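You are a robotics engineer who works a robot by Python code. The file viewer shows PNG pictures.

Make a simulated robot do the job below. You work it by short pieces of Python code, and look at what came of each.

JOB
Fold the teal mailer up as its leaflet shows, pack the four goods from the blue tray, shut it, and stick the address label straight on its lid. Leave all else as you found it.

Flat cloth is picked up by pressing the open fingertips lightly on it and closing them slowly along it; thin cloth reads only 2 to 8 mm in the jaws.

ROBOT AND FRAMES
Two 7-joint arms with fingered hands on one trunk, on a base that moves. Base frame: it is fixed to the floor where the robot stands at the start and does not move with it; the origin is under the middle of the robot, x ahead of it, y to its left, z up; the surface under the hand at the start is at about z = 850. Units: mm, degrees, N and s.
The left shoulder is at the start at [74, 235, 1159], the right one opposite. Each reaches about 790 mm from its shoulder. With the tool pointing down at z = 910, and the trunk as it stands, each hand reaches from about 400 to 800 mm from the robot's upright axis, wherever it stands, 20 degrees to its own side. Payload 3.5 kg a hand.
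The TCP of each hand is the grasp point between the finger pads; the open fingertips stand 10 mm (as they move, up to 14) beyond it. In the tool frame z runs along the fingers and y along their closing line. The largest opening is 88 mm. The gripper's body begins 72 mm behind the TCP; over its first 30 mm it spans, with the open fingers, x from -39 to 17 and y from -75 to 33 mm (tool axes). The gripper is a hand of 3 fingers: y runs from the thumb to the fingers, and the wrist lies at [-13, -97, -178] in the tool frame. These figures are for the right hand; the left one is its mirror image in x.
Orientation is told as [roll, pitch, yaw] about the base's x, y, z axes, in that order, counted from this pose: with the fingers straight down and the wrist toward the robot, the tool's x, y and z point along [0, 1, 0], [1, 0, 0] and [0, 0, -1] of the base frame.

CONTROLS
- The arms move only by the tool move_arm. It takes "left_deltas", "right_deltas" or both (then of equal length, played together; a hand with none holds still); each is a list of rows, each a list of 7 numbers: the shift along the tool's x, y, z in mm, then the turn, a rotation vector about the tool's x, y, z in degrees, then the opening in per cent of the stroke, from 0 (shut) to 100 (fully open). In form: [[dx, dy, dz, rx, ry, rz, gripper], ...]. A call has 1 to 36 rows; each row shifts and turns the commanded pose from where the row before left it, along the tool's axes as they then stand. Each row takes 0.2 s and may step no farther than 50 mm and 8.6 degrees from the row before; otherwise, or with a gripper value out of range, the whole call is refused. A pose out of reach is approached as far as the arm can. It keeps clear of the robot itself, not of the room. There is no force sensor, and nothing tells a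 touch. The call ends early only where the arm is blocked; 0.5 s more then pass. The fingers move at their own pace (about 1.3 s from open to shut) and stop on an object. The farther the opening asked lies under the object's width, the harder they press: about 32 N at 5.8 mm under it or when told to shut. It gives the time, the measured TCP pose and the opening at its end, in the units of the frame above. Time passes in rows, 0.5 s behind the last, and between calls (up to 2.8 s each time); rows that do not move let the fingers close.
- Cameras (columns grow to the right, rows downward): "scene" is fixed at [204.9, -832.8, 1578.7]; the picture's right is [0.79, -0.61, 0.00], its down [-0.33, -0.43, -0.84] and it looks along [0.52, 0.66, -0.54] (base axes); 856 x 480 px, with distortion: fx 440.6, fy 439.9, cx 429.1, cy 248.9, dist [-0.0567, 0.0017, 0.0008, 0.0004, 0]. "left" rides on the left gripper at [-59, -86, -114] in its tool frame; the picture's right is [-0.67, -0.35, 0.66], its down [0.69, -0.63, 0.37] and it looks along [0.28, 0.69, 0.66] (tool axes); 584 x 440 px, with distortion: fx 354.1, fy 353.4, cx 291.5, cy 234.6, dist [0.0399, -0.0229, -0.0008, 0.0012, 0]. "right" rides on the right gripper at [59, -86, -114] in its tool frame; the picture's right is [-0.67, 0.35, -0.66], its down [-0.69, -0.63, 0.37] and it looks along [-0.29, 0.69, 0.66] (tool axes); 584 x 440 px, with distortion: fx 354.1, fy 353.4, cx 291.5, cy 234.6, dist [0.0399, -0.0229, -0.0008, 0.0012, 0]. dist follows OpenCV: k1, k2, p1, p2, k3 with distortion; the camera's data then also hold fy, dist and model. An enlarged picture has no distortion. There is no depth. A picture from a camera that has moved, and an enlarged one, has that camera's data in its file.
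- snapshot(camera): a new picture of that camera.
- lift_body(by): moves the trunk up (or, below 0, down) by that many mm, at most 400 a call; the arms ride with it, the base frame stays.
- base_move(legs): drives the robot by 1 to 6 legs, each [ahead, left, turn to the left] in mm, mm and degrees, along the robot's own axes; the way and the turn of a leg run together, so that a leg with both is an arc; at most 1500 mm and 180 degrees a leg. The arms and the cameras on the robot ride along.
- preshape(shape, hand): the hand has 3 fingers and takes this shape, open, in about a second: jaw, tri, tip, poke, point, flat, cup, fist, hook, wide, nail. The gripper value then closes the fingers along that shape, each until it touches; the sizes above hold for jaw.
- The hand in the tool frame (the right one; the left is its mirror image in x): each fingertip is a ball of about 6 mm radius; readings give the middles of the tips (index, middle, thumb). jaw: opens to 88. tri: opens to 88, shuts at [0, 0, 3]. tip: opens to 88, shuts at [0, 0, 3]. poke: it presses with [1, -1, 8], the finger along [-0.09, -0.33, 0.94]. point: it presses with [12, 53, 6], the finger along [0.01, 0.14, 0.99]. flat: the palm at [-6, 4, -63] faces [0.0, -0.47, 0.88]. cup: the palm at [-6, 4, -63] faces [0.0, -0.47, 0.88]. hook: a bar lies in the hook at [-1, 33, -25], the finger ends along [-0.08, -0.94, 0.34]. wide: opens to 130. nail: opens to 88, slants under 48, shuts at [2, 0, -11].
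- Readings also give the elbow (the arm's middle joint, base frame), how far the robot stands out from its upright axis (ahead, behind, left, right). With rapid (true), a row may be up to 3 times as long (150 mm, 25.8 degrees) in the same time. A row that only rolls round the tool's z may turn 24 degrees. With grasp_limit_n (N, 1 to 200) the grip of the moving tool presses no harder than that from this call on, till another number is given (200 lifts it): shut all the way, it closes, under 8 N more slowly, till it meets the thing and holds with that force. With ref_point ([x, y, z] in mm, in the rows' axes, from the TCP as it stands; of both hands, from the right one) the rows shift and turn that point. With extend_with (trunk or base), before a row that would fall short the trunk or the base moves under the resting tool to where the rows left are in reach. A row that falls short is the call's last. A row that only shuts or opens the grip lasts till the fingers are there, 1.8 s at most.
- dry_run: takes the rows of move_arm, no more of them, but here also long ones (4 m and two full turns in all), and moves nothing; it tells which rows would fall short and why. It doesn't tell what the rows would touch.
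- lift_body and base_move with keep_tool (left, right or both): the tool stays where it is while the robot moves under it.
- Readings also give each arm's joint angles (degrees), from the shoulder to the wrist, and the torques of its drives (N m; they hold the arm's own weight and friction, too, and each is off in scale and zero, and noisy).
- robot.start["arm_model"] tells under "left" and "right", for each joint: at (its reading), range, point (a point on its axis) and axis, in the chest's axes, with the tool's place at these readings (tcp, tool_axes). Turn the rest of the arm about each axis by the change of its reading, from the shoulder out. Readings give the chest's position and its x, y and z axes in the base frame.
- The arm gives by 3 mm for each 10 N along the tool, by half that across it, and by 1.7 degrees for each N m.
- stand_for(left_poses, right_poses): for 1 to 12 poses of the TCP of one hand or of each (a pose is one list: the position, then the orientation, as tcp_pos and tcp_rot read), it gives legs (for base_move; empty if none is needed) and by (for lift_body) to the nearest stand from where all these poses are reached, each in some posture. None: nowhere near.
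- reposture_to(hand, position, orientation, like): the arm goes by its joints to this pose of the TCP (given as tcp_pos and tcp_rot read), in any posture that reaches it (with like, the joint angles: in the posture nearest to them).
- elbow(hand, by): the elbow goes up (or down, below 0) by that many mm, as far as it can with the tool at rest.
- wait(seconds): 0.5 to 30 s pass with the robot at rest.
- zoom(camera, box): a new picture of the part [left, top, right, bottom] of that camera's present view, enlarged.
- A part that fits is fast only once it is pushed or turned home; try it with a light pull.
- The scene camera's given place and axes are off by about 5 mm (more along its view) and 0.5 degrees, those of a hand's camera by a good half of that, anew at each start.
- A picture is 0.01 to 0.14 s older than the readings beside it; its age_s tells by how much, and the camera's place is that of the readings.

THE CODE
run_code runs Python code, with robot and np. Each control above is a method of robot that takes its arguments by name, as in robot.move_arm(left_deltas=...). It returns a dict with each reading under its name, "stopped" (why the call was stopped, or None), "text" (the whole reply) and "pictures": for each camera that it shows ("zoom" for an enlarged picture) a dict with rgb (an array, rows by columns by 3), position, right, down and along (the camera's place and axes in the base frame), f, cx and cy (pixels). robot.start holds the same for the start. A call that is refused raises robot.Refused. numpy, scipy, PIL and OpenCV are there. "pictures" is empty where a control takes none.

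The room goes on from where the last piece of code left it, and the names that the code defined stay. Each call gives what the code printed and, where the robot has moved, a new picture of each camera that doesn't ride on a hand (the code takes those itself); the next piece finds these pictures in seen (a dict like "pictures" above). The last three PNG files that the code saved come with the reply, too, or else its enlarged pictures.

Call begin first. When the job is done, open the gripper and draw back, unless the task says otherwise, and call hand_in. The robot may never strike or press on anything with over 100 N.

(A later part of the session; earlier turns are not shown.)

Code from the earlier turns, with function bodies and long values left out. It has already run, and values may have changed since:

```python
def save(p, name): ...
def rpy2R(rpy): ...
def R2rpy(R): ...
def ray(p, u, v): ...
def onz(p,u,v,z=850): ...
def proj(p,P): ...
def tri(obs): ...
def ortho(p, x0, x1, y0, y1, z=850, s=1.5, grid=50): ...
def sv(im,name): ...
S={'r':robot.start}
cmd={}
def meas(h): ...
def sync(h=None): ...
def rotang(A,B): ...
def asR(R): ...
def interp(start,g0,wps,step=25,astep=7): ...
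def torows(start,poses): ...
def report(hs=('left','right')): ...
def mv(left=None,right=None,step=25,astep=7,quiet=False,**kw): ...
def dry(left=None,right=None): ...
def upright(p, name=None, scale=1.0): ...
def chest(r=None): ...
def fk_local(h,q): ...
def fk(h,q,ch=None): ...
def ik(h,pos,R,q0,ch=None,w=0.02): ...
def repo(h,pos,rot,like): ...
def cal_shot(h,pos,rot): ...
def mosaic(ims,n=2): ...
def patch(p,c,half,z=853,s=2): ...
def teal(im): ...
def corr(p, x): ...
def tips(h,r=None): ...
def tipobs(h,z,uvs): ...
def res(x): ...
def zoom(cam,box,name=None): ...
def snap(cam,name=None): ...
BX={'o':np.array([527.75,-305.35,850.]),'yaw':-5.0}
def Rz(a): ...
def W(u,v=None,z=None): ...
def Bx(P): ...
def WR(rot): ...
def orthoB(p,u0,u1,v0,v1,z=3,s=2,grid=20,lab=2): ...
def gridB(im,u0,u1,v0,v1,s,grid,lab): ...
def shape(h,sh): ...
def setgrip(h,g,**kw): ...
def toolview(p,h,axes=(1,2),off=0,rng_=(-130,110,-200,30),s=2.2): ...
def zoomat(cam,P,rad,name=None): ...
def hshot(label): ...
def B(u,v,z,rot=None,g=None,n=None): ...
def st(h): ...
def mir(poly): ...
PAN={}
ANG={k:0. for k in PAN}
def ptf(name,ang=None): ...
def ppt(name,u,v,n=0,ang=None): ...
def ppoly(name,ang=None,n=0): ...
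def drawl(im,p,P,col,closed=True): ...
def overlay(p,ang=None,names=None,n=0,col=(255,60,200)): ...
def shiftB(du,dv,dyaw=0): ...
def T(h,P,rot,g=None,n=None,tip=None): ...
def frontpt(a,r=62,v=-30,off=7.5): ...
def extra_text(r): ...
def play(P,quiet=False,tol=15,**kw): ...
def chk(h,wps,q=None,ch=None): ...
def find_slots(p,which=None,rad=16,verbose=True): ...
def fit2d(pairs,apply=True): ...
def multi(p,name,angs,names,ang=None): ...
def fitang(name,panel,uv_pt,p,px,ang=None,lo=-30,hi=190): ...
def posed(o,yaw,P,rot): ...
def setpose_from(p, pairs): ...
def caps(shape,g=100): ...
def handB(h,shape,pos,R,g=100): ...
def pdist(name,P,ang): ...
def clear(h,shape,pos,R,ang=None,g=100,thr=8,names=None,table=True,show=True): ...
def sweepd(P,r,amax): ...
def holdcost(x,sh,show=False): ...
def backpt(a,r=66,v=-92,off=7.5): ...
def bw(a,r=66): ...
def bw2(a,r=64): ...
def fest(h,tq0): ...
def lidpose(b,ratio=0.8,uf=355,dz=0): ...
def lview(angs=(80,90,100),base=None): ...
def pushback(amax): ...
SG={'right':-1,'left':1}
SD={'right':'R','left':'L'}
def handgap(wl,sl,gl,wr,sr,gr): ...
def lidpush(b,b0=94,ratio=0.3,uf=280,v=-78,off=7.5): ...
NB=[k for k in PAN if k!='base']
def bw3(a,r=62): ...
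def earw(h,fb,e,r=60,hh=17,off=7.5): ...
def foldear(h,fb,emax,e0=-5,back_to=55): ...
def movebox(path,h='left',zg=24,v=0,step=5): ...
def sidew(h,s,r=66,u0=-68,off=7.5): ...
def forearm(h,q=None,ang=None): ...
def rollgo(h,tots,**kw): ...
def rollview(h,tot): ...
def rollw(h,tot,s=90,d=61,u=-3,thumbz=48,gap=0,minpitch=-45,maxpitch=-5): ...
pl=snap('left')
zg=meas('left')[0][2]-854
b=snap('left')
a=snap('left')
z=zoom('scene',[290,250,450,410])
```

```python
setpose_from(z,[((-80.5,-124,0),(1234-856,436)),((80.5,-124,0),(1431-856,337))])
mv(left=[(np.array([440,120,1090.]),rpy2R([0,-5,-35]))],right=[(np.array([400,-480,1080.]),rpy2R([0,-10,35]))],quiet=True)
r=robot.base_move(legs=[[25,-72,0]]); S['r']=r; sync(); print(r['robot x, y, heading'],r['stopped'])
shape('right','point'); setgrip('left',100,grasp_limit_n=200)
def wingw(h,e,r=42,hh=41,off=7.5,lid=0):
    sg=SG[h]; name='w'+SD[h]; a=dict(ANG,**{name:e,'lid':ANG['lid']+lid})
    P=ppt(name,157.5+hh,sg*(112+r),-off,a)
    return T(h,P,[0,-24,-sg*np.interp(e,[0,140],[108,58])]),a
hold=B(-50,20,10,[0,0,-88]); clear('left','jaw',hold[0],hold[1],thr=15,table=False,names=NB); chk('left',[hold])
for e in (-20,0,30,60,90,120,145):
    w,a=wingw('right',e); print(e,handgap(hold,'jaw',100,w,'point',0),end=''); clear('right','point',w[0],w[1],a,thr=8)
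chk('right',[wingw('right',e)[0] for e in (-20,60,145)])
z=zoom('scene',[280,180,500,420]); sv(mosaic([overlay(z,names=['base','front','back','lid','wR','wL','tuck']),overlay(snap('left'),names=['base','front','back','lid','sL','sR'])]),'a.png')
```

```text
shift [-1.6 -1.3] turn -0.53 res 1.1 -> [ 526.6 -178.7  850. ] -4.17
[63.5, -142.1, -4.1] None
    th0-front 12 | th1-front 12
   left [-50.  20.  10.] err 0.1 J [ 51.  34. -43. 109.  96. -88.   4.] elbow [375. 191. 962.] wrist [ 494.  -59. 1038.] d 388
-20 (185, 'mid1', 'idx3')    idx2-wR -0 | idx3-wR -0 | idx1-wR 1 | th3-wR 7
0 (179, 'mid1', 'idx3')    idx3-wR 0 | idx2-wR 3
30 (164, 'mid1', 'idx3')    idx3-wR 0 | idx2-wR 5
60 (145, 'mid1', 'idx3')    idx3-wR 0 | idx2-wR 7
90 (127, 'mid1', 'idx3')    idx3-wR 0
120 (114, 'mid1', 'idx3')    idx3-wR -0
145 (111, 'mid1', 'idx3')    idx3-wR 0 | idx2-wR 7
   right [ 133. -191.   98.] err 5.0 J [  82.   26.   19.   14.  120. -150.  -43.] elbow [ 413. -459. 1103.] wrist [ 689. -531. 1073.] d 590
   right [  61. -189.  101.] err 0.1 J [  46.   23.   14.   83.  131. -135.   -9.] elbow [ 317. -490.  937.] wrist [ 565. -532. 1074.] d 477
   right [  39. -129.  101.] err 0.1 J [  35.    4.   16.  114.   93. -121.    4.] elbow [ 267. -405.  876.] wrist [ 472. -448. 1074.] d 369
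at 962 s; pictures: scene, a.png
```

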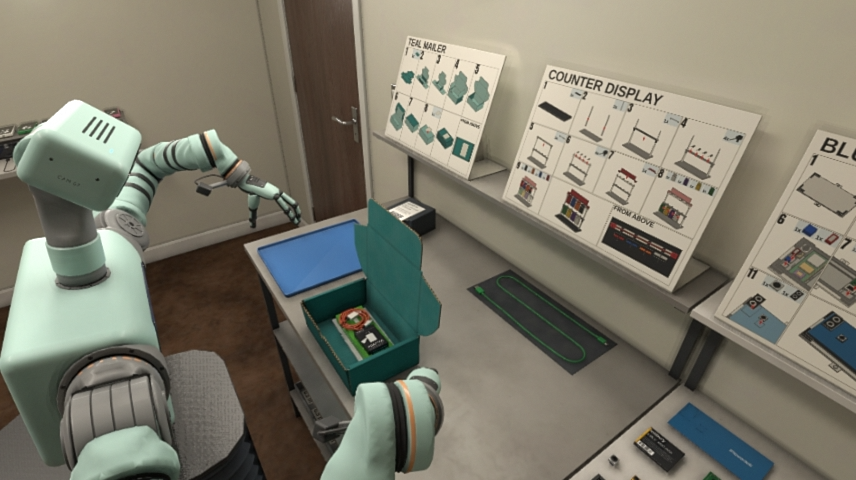

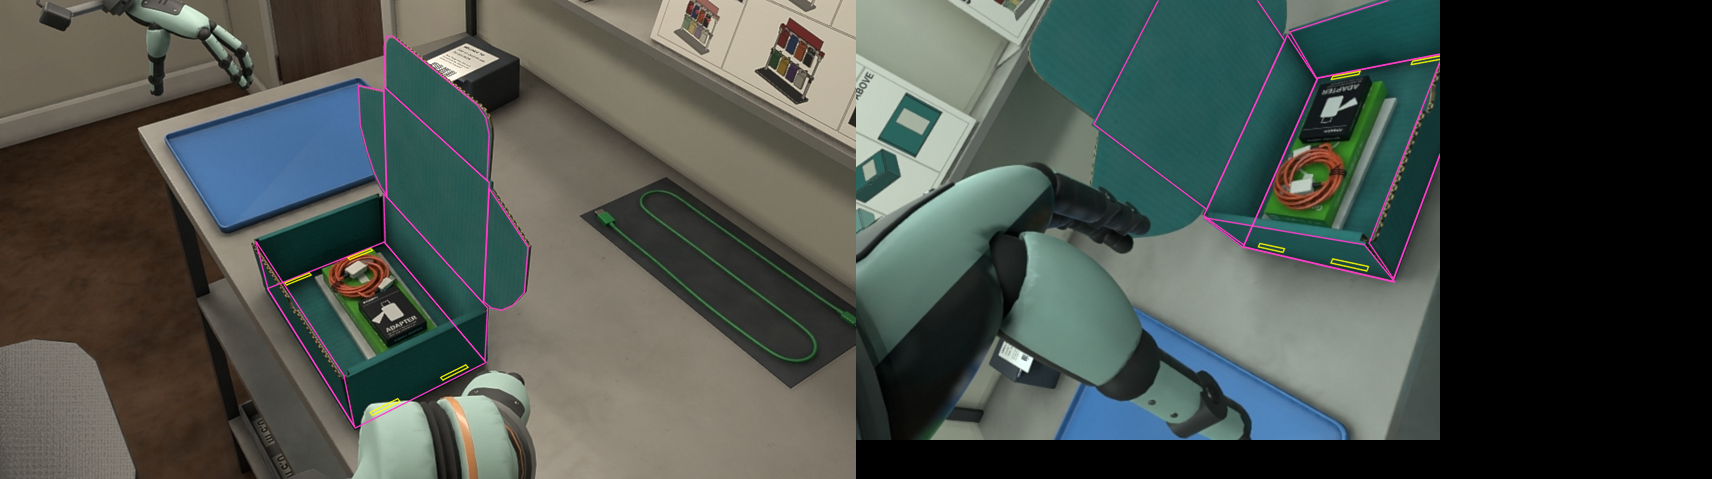

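```python
import inspect
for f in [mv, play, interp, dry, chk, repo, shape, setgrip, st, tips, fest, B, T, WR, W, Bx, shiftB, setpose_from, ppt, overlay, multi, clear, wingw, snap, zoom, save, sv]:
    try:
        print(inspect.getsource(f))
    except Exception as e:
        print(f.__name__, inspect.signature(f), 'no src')
print(ANG, BX)
p=snap('scene','s0')
z=zoom('scene',[280,180,500,420],'z0')
```

```text
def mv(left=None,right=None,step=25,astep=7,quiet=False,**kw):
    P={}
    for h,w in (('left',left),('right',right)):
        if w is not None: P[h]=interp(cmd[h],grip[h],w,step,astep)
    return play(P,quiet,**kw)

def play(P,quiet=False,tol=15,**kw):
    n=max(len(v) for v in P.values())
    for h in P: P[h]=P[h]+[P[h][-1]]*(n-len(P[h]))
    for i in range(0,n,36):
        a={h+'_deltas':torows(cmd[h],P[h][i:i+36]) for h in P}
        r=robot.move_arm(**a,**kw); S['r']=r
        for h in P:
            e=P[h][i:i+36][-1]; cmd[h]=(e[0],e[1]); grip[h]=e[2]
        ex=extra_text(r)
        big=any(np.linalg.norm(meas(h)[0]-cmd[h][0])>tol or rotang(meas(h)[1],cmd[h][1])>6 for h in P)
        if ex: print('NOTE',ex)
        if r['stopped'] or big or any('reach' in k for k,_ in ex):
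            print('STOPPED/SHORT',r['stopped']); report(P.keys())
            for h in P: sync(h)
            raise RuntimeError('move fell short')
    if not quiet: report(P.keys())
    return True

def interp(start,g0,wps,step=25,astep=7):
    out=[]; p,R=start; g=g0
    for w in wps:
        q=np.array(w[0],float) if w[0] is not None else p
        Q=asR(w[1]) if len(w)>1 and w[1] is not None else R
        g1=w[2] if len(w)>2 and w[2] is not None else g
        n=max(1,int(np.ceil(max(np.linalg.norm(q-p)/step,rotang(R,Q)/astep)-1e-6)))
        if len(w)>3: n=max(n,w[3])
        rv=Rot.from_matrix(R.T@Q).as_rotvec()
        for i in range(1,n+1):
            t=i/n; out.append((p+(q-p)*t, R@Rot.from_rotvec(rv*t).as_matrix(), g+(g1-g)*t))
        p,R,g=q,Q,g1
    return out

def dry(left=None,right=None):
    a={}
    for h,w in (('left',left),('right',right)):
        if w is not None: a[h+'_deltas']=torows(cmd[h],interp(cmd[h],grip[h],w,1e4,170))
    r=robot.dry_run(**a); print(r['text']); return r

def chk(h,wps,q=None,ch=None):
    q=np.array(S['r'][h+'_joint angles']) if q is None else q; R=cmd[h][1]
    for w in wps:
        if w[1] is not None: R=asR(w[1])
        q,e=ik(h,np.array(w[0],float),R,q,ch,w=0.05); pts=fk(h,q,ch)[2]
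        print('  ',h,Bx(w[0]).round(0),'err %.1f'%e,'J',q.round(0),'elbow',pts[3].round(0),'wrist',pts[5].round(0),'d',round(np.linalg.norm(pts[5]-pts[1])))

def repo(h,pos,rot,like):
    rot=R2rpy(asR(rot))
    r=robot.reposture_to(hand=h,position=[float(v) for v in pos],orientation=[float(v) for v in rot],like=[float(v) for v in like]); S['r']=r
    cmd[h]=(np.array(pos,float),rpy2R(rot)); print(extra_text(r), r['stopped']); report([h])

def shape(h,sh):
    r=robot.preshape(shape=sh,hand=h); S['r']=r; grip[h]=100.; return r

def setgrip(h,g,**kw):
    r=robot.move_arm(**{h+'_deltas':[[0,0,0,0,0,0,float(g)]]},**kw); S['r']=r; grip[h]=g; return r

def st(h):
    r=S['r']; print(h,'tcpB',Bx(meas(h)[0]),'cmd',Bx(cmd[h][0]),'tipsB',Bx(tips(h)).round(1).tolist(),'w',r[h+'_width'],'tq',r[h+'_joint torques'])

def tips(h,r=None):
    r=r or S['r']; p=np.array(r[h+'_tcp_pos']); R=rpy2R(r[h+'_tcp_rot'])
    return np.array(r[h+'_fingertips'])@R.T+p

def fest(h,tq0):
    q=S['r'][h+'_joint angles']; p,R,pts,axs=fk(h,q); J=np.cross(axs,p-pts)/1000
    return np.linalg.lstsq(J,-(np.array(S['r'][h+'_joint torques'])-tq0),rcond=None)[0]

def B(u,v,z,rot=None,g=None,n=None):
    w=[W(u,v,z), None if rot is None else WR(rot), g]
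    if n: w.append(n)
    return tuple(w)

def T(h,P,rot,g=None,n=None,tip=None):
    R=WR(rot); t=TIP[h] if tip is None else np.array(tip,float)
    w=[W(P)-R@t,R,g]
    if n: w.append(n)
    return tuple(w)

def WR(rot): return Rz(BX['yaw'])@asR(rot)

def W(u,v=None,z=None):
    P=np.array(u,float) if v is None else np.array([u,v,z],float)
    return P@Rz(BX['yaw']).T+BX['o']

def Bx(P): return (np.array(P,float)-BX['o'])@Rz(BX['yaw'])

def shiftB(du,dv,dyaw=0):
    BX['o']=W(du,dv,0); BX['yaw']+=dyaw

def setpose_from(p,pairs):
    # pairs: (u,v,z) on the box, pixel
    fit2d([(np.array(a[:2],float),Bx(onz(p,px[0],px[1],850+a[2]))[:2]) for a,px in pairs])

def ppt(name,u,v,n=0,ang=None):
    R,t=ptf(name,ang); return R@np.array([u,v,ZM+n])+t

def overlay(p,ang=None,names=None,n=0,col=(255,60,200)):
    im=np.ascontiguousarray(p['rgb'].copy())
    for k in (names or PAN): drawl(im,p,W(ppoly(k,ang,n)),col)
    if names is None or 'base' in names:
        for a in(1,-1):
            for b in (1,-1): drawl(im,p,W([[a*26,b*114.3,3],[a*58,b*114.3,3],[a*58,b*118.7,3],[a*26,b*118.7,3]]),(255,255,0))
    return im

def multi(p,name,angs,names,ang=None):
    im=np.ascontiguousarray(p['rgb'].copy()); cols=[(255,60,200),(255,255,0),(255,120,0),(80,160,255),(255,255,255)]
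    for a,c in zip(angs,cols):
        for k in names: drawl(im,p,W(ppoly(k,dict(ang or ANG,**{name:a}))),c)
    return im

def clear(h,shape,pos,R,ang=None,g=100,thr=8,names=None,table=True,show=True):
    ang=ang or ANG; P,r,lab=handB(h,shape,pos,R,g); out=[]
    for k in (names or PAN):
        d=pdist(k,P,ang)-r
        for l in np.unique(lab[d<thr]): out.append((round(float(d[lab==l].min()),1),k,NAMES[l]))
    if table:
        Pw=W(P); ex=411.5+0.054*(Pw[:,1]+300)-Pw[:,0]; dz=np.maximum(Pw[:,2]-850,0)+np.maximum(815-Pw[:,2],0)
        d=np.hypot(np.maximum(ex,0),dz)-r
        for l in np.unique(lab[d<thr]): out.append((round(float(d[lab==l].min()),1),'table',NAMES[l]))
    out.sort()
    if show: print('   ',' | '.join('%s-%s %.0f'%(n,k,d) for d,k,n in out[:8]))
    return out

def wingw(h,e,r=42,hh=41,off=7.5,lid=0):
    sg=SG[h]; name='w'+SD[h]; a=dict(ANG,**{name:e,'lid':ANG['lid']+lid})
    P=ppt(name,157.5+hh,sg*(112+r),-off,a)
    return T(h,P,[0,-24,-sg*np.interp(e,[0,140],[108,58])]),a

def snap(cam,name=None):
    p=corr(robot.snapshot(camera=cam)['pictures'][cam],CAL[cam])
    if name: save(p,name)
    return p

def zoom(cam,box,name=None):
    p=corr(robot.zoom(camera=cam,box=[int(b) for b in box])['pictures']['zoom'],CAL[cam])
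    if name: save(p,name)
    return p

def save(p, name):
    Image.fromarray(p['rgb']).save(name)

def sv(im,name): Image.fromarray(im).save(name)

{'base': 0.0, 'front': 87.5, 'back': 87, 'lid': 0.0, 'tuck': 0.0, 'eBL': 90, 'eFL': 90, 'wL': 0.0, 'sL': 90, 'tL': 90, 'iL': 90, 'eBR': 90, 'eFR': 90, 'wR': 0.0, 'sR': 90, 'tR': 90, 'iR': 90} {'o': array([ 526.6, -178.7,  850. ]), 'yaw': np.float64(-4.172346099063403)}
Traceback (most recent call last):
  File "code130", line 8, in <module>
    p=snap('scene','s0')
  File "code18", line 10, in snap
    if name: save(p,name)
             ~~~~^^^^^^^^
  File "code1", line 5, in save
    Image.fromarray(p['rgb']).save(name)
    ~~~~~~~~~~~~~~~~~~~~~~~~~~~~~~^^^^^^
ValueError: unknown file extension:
at 964 s; pictures: none, as the robot has not moved
```

```python
p=snap('scene','s0.png')
z=zoom('scene',[280,150,520,420])
sv(overlay(z),'z0.png')
for k,v in PAN.items(): print(k,v)
print(S['r']['text'])
```

```text
base (None, None, None, [(-79, -122.5), (79, -122.5), (79, 122.5), (-79, 122.5)])
front ('base', (-79, 0), (-1, 0), [(-79, -120), (-79, 120), (-157, 120), (-157, -120)])
back ('base', (79, 0), (1, 0), [(79, -120), (79, 120), (157.5, 120), (157.5, -120)])
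lid ('back', (157.5, 0), (1, 0), [(157.5, -112), (157.5, 112), (313.5, 112), (313.5, -112)])
tuck ('lid', (313.5, 0), (1, 0), [(313.5, -108), (313.5, 108), (366, 108), (381, 101), (387, 86), (387, -86), (381, -101), (366, -108)])
eBL ('back', (0, 120), (0, 1), [(82, 120), (82, 190), (86, 194.5), (139, 194.5), (151.5, 170), (155, 120)])
eFL ('front', (0, 120), (0, 1), [(-82, 120), (-82, 190), (-86, 194.5), (-139, 194.5), (-151.5, 170), (-155, 120)])
wL ('lid', (0, 112), (0, 1), [(160, 112), (163, 127), (175, 146), (196, 164), (226, 181), (282, 181), (307, 112)])
sL ('base', (0, 122.5), (0, 1), [(-80.5, 122.5), (80.5, 122.5), (80.5, 202), (-80.5, 202)])
tL ('sL', (0, 202), (0, 1), [(-76.5, 202), (76.5, 202), (76.5, 208), (-76.5, 208)])
iL ('tL', (0, 208), (0, 1), [(-76.5, 208), (76.5, 208), (73.5, 284), (-73.5, 284)])
eBR ('back', (0, -120), (0, -1), [(82, -120), (82, -190), (86, -194.5), (139, -194.5), (151.5, -170), (155, -120)])
eFR ('front', (0, -120), (0, -1), [(-82, -120), (-82, -190), (-86, -194.5), (-139, -194.5), (-151.5, -170), (-155, -120)])
wR ('lid', (0, -112), (0, -1), [(160, -112), (163, -127), (175, -146), (196, -164), (226, -181), (282, -181), (307, -112)])
sR ('base', (0, -122.5), (0, -1), [(-80.5, -122.5), (80.5, -122.5), (80.5, -202), (-80.5, -202)])
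tR ('sR', (0, -202), (0, -1), [(-76.5, -202), (76.5, -202), (76.5, -208), (-76.5, -208)])
iR ('tR', (0, -208), (0, -1), [(-76.5, -208), (76.5, -208), (73.5, -284), (-73.5, -284)])
time: 961.2
left_tcp_pos: [458.6, 48.2, 1089.4]
left_tcp_rot: [0.2, -5.0, -35.2]
left_width: 81.9
left_shape: jaw
left_fingertips: [[-4.9, 48.6, 2.2], [8.8, 50.1, 4.1], [-0.3, -49.2, 1.1]]
left_joint angles: [45.7, 90.3, -5.2, 140.0, 115.6, -85.0, 61.1]
left_joint torques: [7.11, 6.77, 4.98, -1.69, -0.31, 0.19, 0.04]
left_elbow: [262.1, 368.0, 1169.6]
right_tcp_pos: [417.6, -554.9, 1080.7]
right_tcp_rot: [0.1, -9.8, 34.8]
right_width: 80.5
right_shape: point
right_fingertips: [[12.0, 51.8, -0.2], [-8.1, -5.6, -48.2], [13.7, 26.0, -23.9]]
right_joint angles: [-1.1, 75.5, 42.9, 118.4, 133.7, -95.9, 15.2]
right_joint torques: [3.28, 8.71, 5.57, 1.0, 0.25, 0.43, 0.11]
right_elbow: [90.7, -683.3, 1076.2]
left joints allow a turn about the tool's z of: [80.0, -10.0]
trunk travel left (down, up): [-217.0, 238.0]
robot x, y, heading: [63.4, -141.8, -4.1]
stands out: [442.0, 254.0, 590.0, 603.0]
chest position: [81.9, -143.7, 1138.6]
chest axes: [[0.986, -0.0686, -0.1517], [0.0694, 0.9976, 0.0004], [0.1513, -0.0109, 0.9884]]
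at 967 s; pictures: s0.png, z0.png
```

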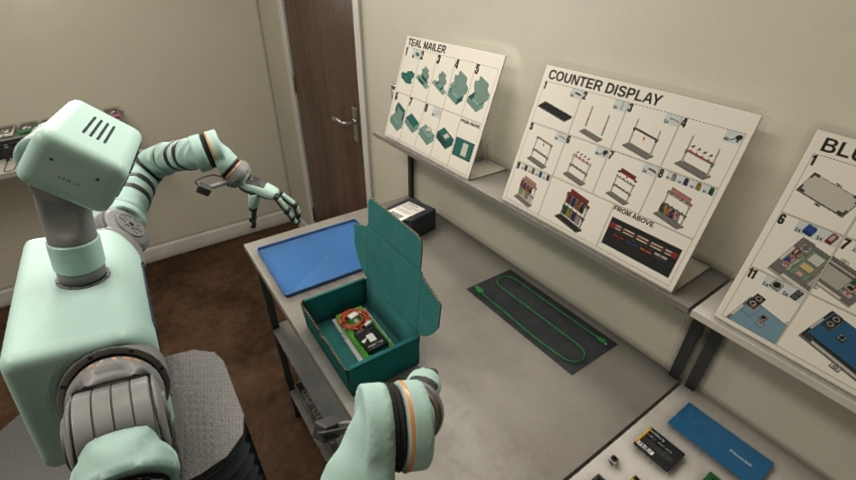

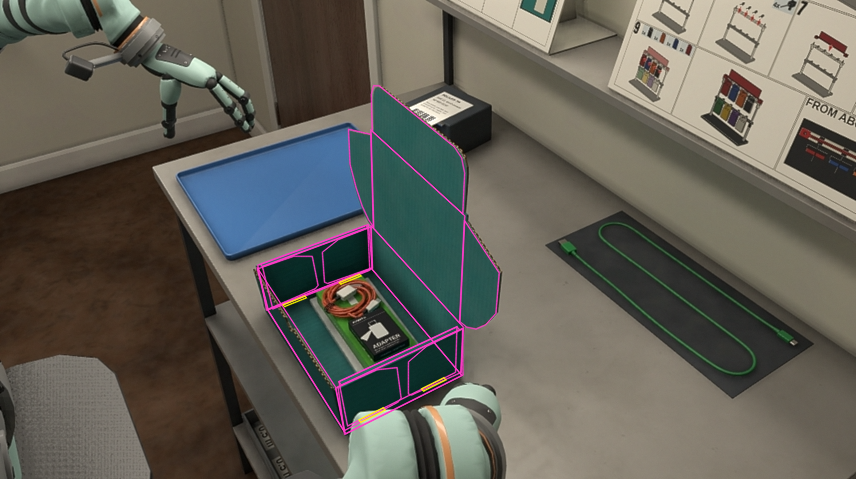

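```python
z=zoom('scene',[380,90,500,185],'z1.png')
z=zoom('scene',[380,180,450,240],'z2.png')
```

```text
at 969 s; pictures: z1.png, z2.png
```

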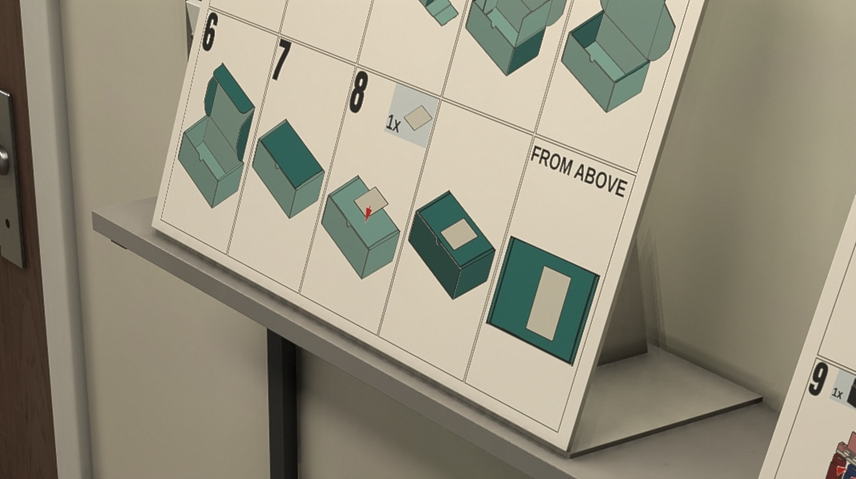

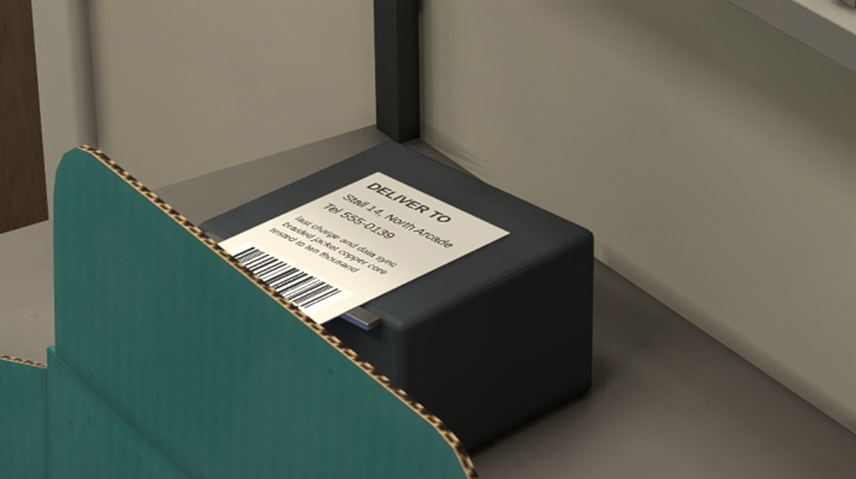

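```python
r=robot.base_move(legs=[[20,0,0]]); S['r']=r; sync()
print(r['robot x, y, heading'], r['stopped'])
hold=[B(-50,20,150,[0,0,-88],100),B(-50,20,4.5,[0,0,-88],100)]
chk('left',hold)
for w in hold[1:]: clear('left','jaw',w[0],w[1],thr=15)
ws=[wingw('right',e) for e in (-20,0,30,60,90,115,140)]
chk('right',[w for w,a in ws])
for w,a in ws:
    clear('right','point',w[0],w[1],ang=a,thr=12); print('   gap',handgap(hold[1],'jaw',100,w,'point',100))
```

```text
[88.9, -144.3, -4.1] None
   left [-50.  20. 150.] err 0.1 J [ 67.  39. -38. 118. 115. -99.  24.] elbow [ 443.  190. 1043.] wrist [ 494.  -59. 1178.] d 352
   left [-50.  20.   5.] err 0.0 J [ 47.  34. -43. 113.  94. -90.   6.] elbow [385. 193. 949.] wrist [ 495.  -59. 1032.] d 371
    mid3-base -8 | idx3-base -6 | th3-base -6 | mid3-table -4 | idx3-table -4 | th3-table -2 | idx2-base 6 | mid2-base 6
   right [ 133. -191.   98.] err 0.4 J [  70.   27.    4.   37.  147. -154.  -26.] elbow [ 414. -478. 1045.] wrist [ 695. -532. 1071.] d 575
   right [ 119. -196.   99.] err 0.0 J [  65.   29.    2.   46.  152. -154.  -22.] elbow [ 401. -491. 1026.] wrist [ 681. -536. 1072.] d 564
   right [  88. -199.  100.] err 0.1 J [  52.   27.    9.   71.  143. -143.  -13.] elbow [ 358. -504.  966.] wrist [ 622. -543. 1073.] d 511
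   right [  61. -189.  101.] err 0.0 J [  43.   23.   15.   90.  133. -136.   -5.] elbow [ 323. -493.  924.] wrist [ 565. -532. 1074.] d 456
   right [  43. -169.  101.] err 0.0 J [  37.   16.   18.  104.  121. -131.    1.] elbow [ 298. -467.  894.] wrist [ 518. -507. 1074.] d 406
   right [  36. -150.  101.] err 0.0 J [  34.   10.   18.  113.  109. -128.    5.] elbow [ 284. -437.  877.] wrist [ 489. -480. 1074.] d 371
   right [  37. -132.  101.] err 0.0 J [  32.    3.   17.  119.   95. -125.    8.] elbow [ 274. -403.  868.] wrist [ 469. -450. 1074.] d 346
    idx2-wR -0 | idx3-wR -0 | idx1-wR 1 | th3-wR 7
   gap (187, 'mid1', 'idx3')
    idx3-wR 0 | idx2-wR 3 | idx1-wR 9
   gap (181, 'mid1', 'idx3')
    idx3-wR 0 | idx2-wR 5
   gap (166, 'mid1', 'idx3')
    idx3-wR 0 | idx2-wR 7
   gap (148, 'mid1', 'idx3')
    idx3-wR 0 | idx2-wR 8
   gap (130, 'mid1', 'idx3')
    idx3-wR 0 | idx2-wR 8
   gap (118, 'mid1', 'idx3')
    idx3-wR -0 | idx2-wR 7
   gap (113, 'palmM', 'idx3')
at 973 s; pictures: scene
```

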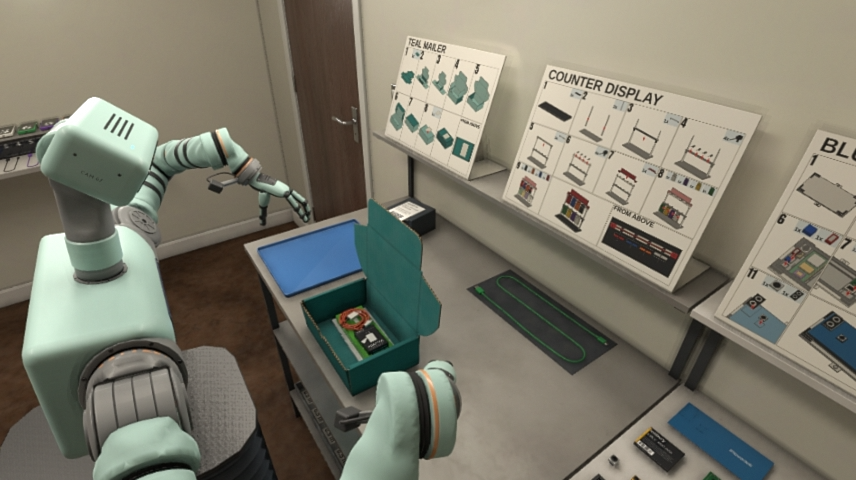

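```python
mv(left=[B(-55,60,220,[0,0,-75],100),B(-50,20,130,[0,0,-88],100)])
st('left')
p=snap('left'); sv(overlay(p),'l0.png')
z=zoom('scene',[280,180,500,420]); sv(overlay(z),'z0.png')
```

```text
left pos [ 475.8 -157.3  980.3] rot [ -0.2   0.4 -92. ] w 81.9 err [-2.4 -2.2  0.3] 0.5 deg J [ 65.  40. -40. 119. 112. -96.  22.]
left tcpB [-52.2  17.7 130.3] cmd [-50.  20. 130.] tipsB [[-55.3, -31.1, 127.8], [-41.6, -32.0, 125.8], [-54.4, 66.8, 129.5]] w 81.9 tq [11.83, 3.31, 6.02, 1.03, 0.03, 0.29, -0.06]
at 978 s; pictures: scene, l0.png, z0.png
```

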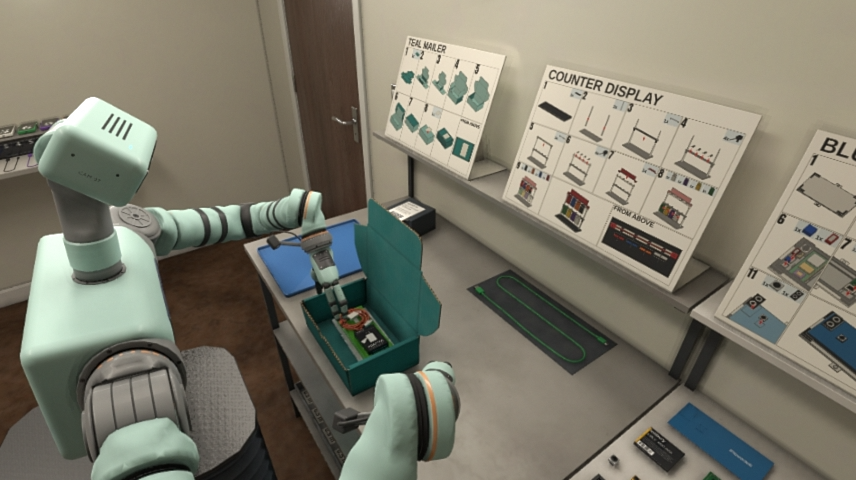

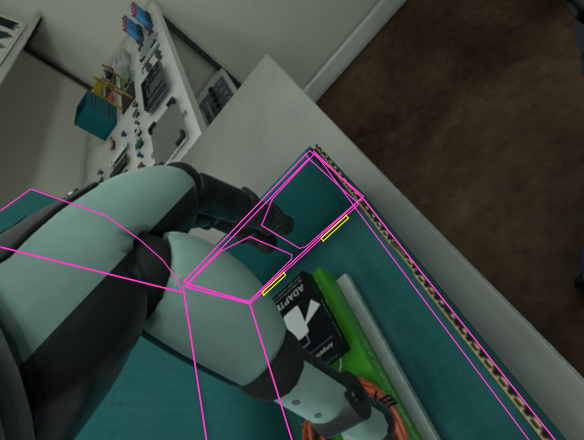

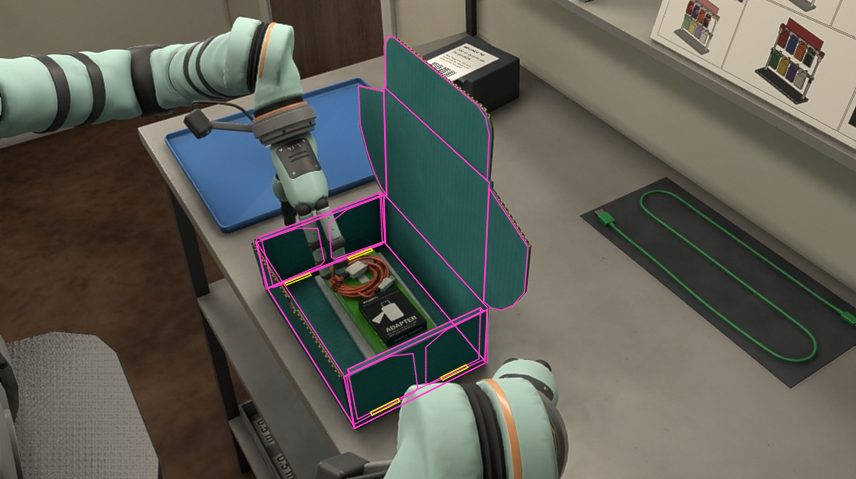

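```python
mv(left=[B(-51,20,30,[0,0,-88],100)],step=20)
st('left'); tq0L=np.array(S['r']['left_joint torques'])
mv(left=[B(-51,20,4.5,[0,0,-88],100)],step=6)
st('left'); print(fest('left',tq0L).round(1))
w0,a0=wingw('right',-15,off=12)
print(Bx(w0[0]), Bx(cmd['right'][0]))
pre=[B(40,-340,170,[0,-20,70],100),B(135,-270,110,[0,-24,105],100),w0]
dry(right=pre+[wingw('right',e)[0] for e in (0,30,60,90,115,140)])
```

```text
left pos [ 476.4 -156.5  880.3] rot [ -0.1   0.3 -92. ] w 81.9 err [-0.8 -1.4  0.3] 0.4 deg J [ 50.  35. -42. 116.  97. -92.  11.]
left tcpB [-51.7  18.5  30.3] cmd [-51.  20.  30.] tipsB [[-54.8, -30.2, 27.9], [-41.0, -31.2, 25.9], [-53.9, 67.7, 29.5]] w 81.9 tq [10.68, 3.4, 5.46, 2.46, 0.1, 0.36, -0.02]
left pos [ 476.3 -156.8  860.8] rot [  0.2  -0.8 -91.9] w 81.0 err [-0.9 -1.7  6.3] 0.9 deg J [ 47.  34. -42. 115.  94. -90.   7.]
left tcpB [-51.8  18.2  10.8] cmd [-51.   20.    4.5] tipsB [[-54.7, -30.6, 9.3], [-39.5, -32.6, 8.9], [-54.0, 67.3, 9.0]] w 81.0 tq [6.66, 3.74, 1.29, 0.47, -0.33, -0.94, -0.04]
[ 1.1  1.6 12.8]
[ 133.6 -192.    98.1] [ -58.5 -382.8  232.5]
every row is in reach
right fingertips at the last pose, as now bent (base frame): [[571.0, -267.0, 973.0], [544.0, -338.0, 993.0], [550.0, -293.0, 983.0]]
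at 984 s; pictures: scene
```

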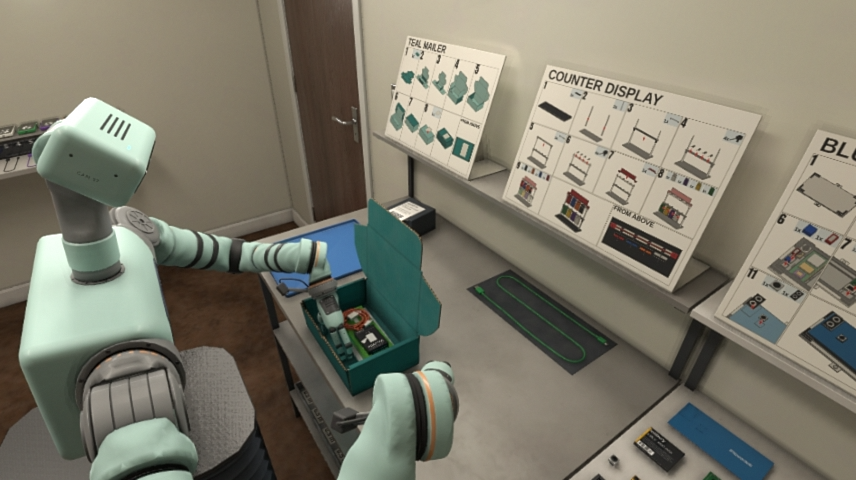

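```python
for w in interp(cmd['right'],100,pre,25,7)[-8:]:
    clear('right','point',w[0],w[1],thr=20)
mv(right=pre)
st('right')
mv(right=[wingw('right',e)[0] for e in (0,15,30,45)],step=10,astep=4)
st('right')
z=zoom('scene',[280,180,500,420]); sv(multi(z,'wR',[30,45],['wR','lid','tuck']),'z0.png')
p=snap('left'); sv(multi(p,'wR',[30,45],['wR','lid']),'l0.png')
p=snap('right'); sv(multi(p,'wR',[30,45],['wR','lid']),'r0.png')
```

```text
idx3-wR 16 | idx2-wR 18
    idx3-wR 15 | idx2-wR 18
right pos [ 647.2 -379.9  948.8] rot [  0.  -23.8 103.9] w 80.5 err [ 1.3 -0.   0.7] 0.2 deg J [  71.   34.  -16.   37.  154. -139.  -38.]
right tcpB [ 134.9 -191.9   98.8] cmd [ 133.6 -192.    98.1] tipsB [[108.8, -150.6, 119.9], [150.2, -212.7, 140.6], [117.5, -182.7, 131.2]] w 80.5 tq [15.53, 4.77, 3.22, 4.55, 0.54, 0.51, 0.11]
right pos [ 585.8 -378.5  952.2] rot [ -0.3 -24.   87.6] w 80.5 err [-0.4  0.1  1.6] 0.4 deg J [  45.   40.   -5.   83.  139. -113.  -26.]
right tcpB [  73.6 -194.9  102.2] cmd [  74.  -195.   100.6] tipsB [[62.1, -149.0, 121.0], [82.2, -219.4, 144.0], [59.3, -181.3, 134.5]] w 80.5 tq [12.59, 3.81, 3.39, 5.1, 1.39, 0.49, 0.15]
at 991 s; pictures: scene, z0.png, l0.png, r0.png
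```

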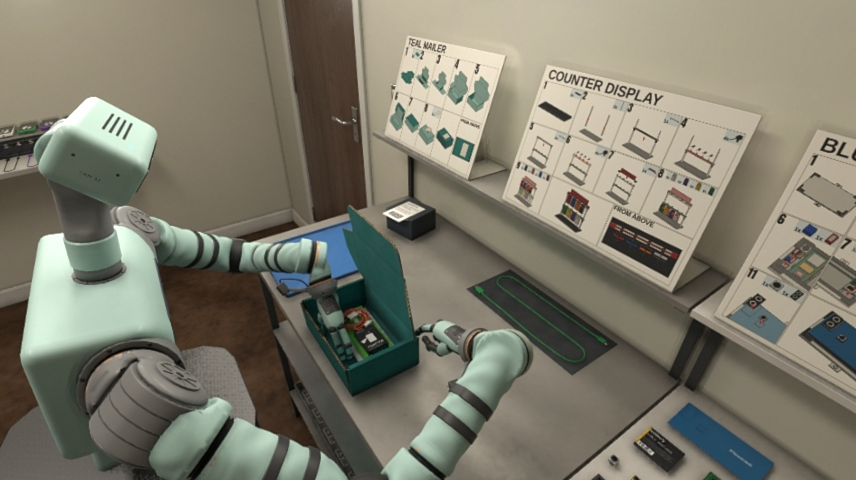

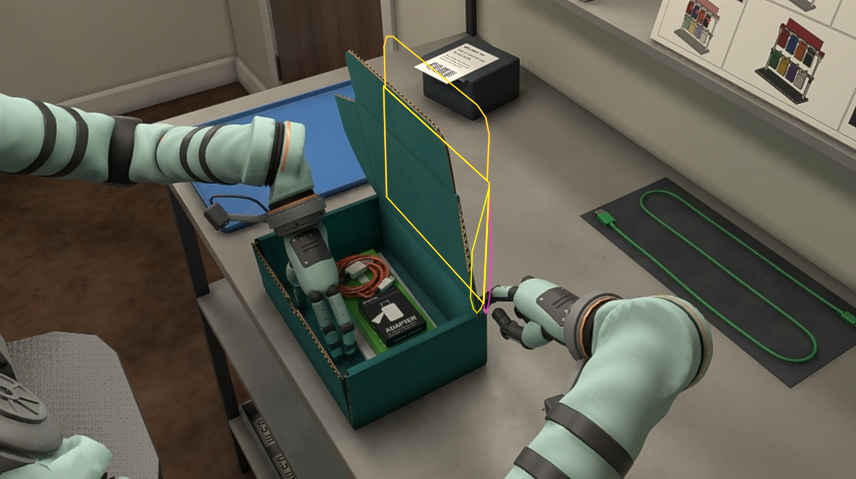

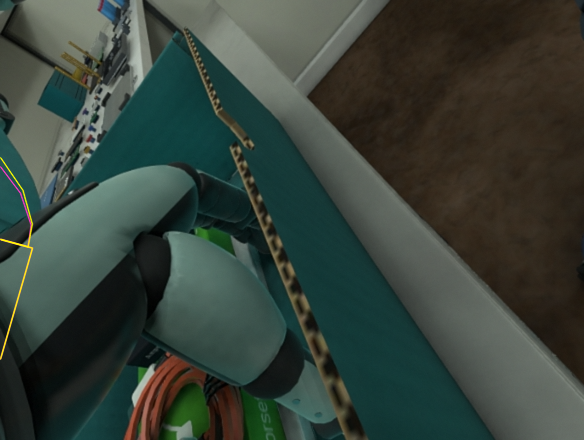

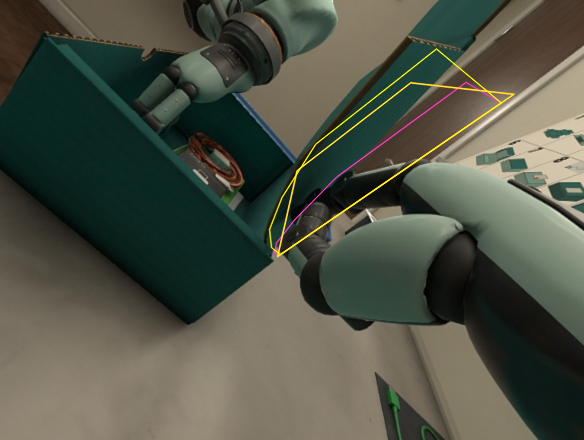

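```python
def ov2(p,angs,names):
    im=np.ascontiguousarray(p['rgb'].copy()); cols=[(255,60,200),(255,255,0),(255,120,0),(80,160,255),(255,255,255)]
    for a,c in zip(angs,cols):
        for k in names: drawl(im,p,W(ppoly(k,dict(ANG,**a))),c)
    return im
A=[dict(lid=13,wR=30),dict(lid=13,wR=40)]
sv(ov2(z,A,['wR','lid','tuck']),'z0.png')
sv(ov2(p,A,['wR','lid']),'r0.png')
```

```text
at 991 s; pictures: z0.png, r0.png
```

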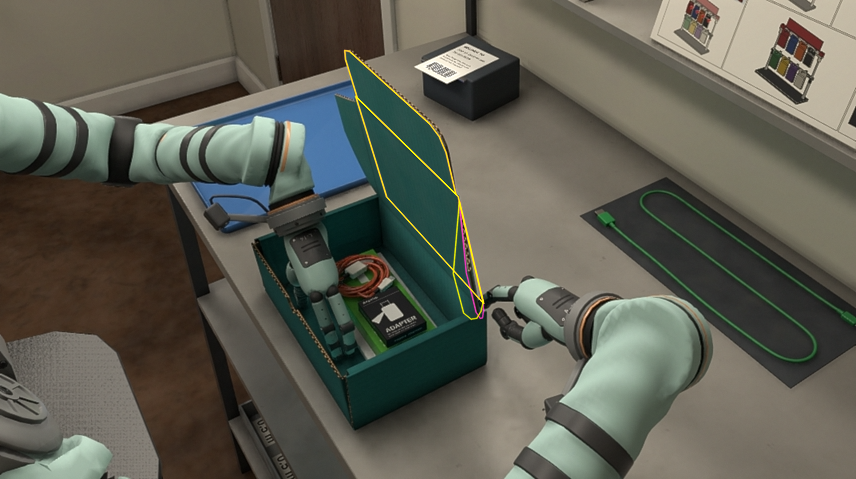

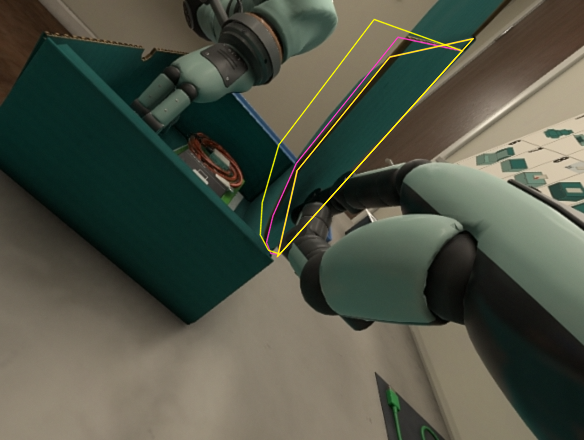

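```python
mv(right=[wingw('right',e,lid=l)[0] for e,l in ((45,11),(60,9),(75,5),(90,1))],step=10,astep=4)
st('right')
def look(A,names=['wR','lid','tuck'],cams=('right',),box=[280,180,500,420]):
    S['z']=zoom('scene',box); sv(ov2(S['z'],A,names),'z0.png')
    for c in cams:
        S[c]=snap(c); sv(ov2(S[c],A,names),c[0]+'0.png')
look([dict(lid=1,wR=90)])
```

```text
right pos [ 554.  -352.1  951.7] rot [ -0.4 -24.3  71.8] w 80.5 err [-2.1 -1.5  0.9] 0.5 deg J [ 33.  38.   0. 105. 120. -97. -13.]
right tcpB [  39.9 -170.9  101.7] cmd [  41.9 -169.3  100.8] tipsB [[39.7, -121.8, 122.3], [41.4, -197.0, 143.4], [29.8, -154.1, 134.1]] w 80.5 tq [10.23, 3.73, 3.65, 3.96, 0.87, 0.76, 0.07]
at 994 s; pictures: scene, z0.png, r0.png
```

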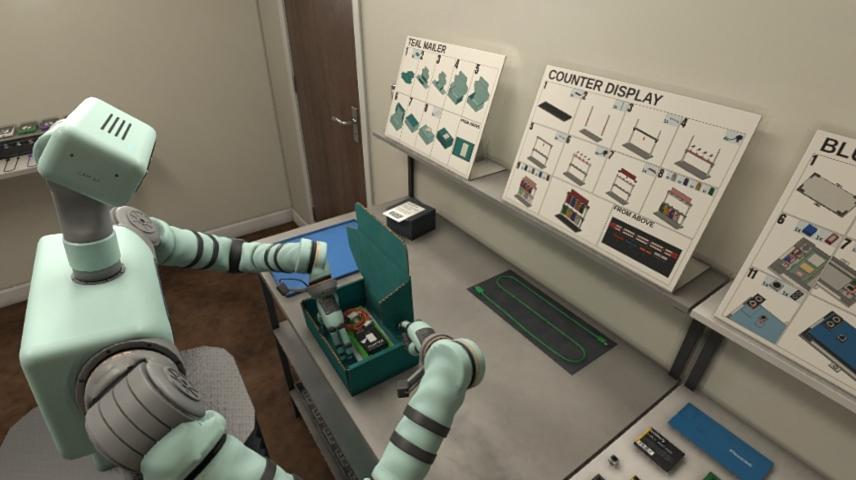

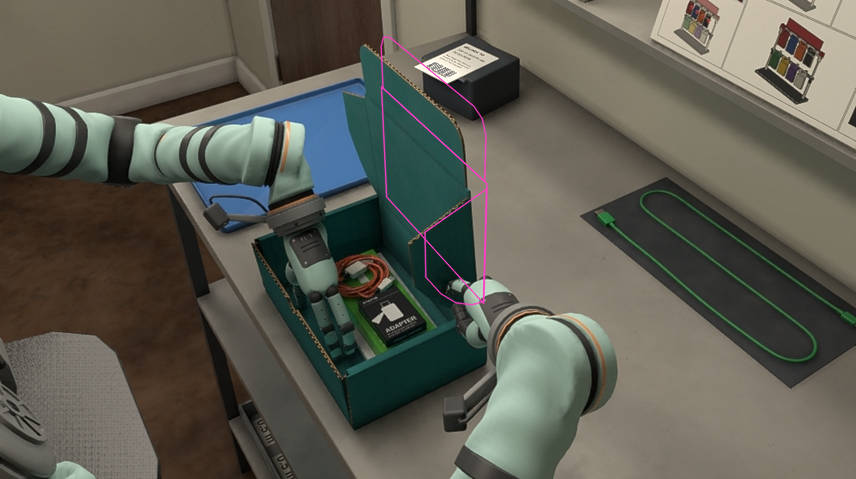

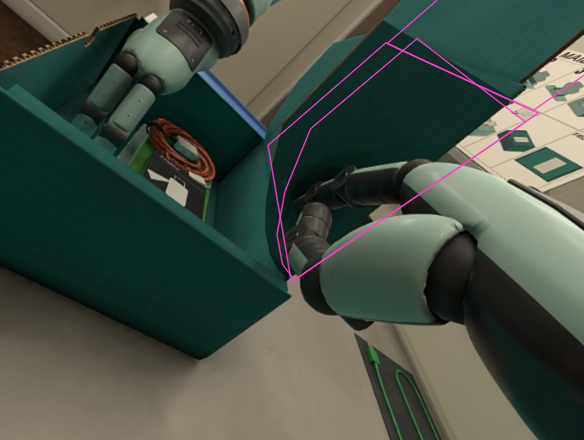

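```python
mv(right=[wingw('right',e,lid=l)[0] for e,l in ((105,1),(118,0),(130,-2))],step=10,astep=4)
st('right')
look([dict(lid=0,wR=125),dict(lid=-5,wR=125)])
```

```text
right pos [ 552.6 -319.1  955. ] rot [  0.1 -24.6  57.3] w 80.5 err [-0.7  0.7  2.6] 0.6 deg J [ 29.  33.  -1. 118.  99. -89.   2.]
right tcpB [  36.1 -138.1  105. ] cmd [  36.9 -138.8  102.4] tipsB [[47.3, -91.4, 126.3], [31.3, -164.1, 146.5], [30.7, -119.6, 137.6]] w 80.5 tq [9.5, 2.09, 3.21, 4.34, 0.53, 0.85, 0.08]
at 998 s; pictures: scene, z0.png, r0.png
```

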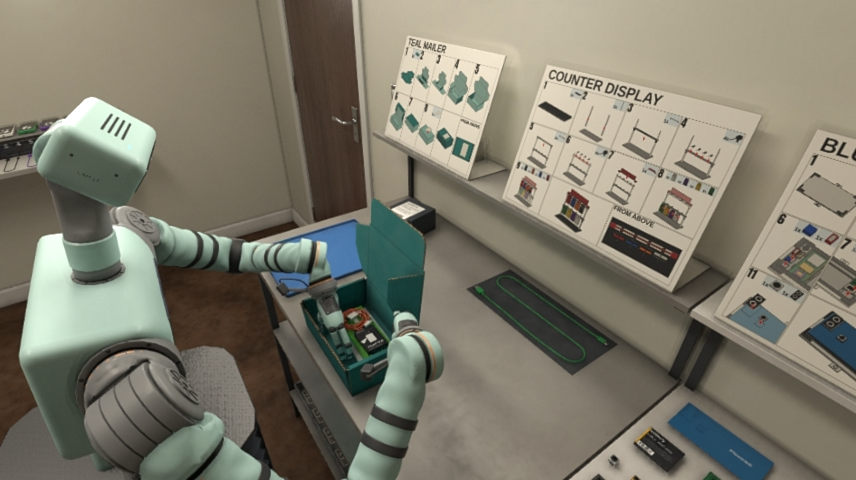

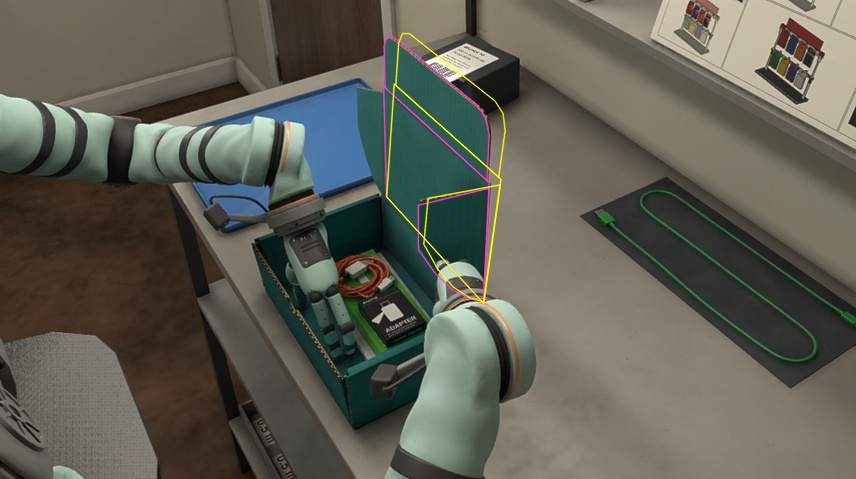

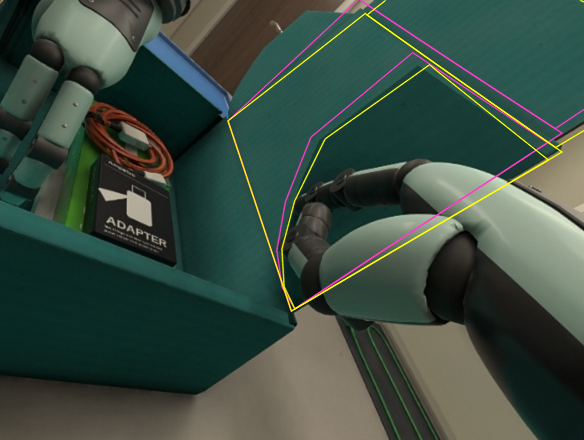

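```python
mv(right=[wingw('right',e,lid=l)[0] for e,l in ((141,-5),)],step=5,astep=4)
st('right')
S['zmax']=zoom('scene',[340,220,460,340])
mv(right=[wingw('right',e,lid=l)[0] for e,l in ((125,0),(110,0),(95,0),(80,0),(70,0))],step=10,astep=4)
st('right')
look([dict(lid=2,wR=90),dict(lid=2,wR=100)])
```

```text
right pos [ 555.1 -311.7  954.2] rot [  0.  -24.2  54. ] w 80.5 err [-2.8  0.9  0.8] 0.3 deg J [ 30.  32.  -2. 119.  94. -88.   6.]
right tcpB [  38.1 -130.5  104.2] cmd [  41.  -131.2  103.4] tipsB [[53.9, -85.2, 125.4], [31.9, -155.9, 145.9], [33.8, -111.5, 136.7]] w 80.5 tq [8.93, 2.57, 3.26, 3.64, 0.17, 0.67, 0.1]
right pos [ 564.6 -363.6  952.9] rot [ -0.2 -24.2  79.2] w 80.5 err [-2.5  1.4  1.7] 0.4 deg J [  38.   40.   -2.   96.  130. -103.  -20.]
right tcpB [  51.3 -181.6  102.9] cmd [  53.9 -182.9  101.2] tipsB [[44.6, -132.7, 123.7], [56.3, -207.2, 144.6], [39.3, -166.2, 135.3]] w 80.5 tq [10.46, 5.88, 4.65, 4.37, 0.4, 0.53, 0.19]
at 1004 s; pictures: scene, z0.png, r0.png
```

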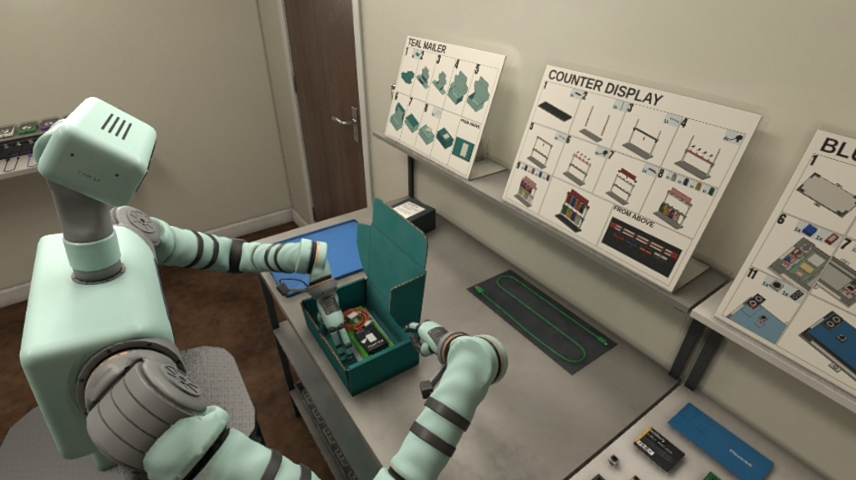

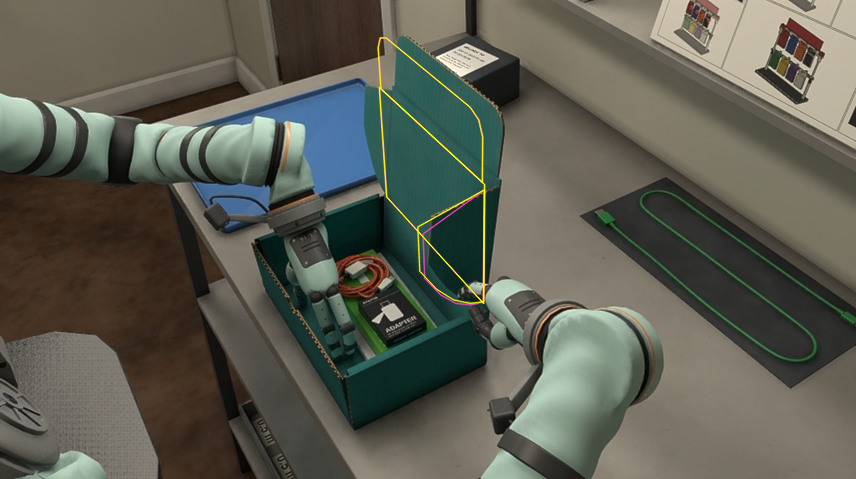

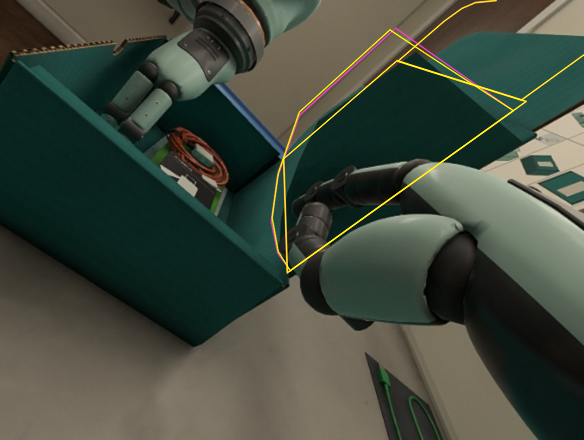

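```python
A=[dict(lid=-5,wR=92),dict(lid=-5,wR=102)]
z=zoom('scene',[370,250,450,340]); sv(ov2(z,A,['wR']),'z0.png')
sv(ov2(S['zmax'],[dict(lid=-8,wR=135),dict(lid=-8,wR=145)],['wR','lid']),'z1.png')
p=snap('left'); sv(ov2(p,A,['wR','lid']),'l0.png')
```

```text
at 1004 s; pictures: z0.png, z1.png, l0.png
```

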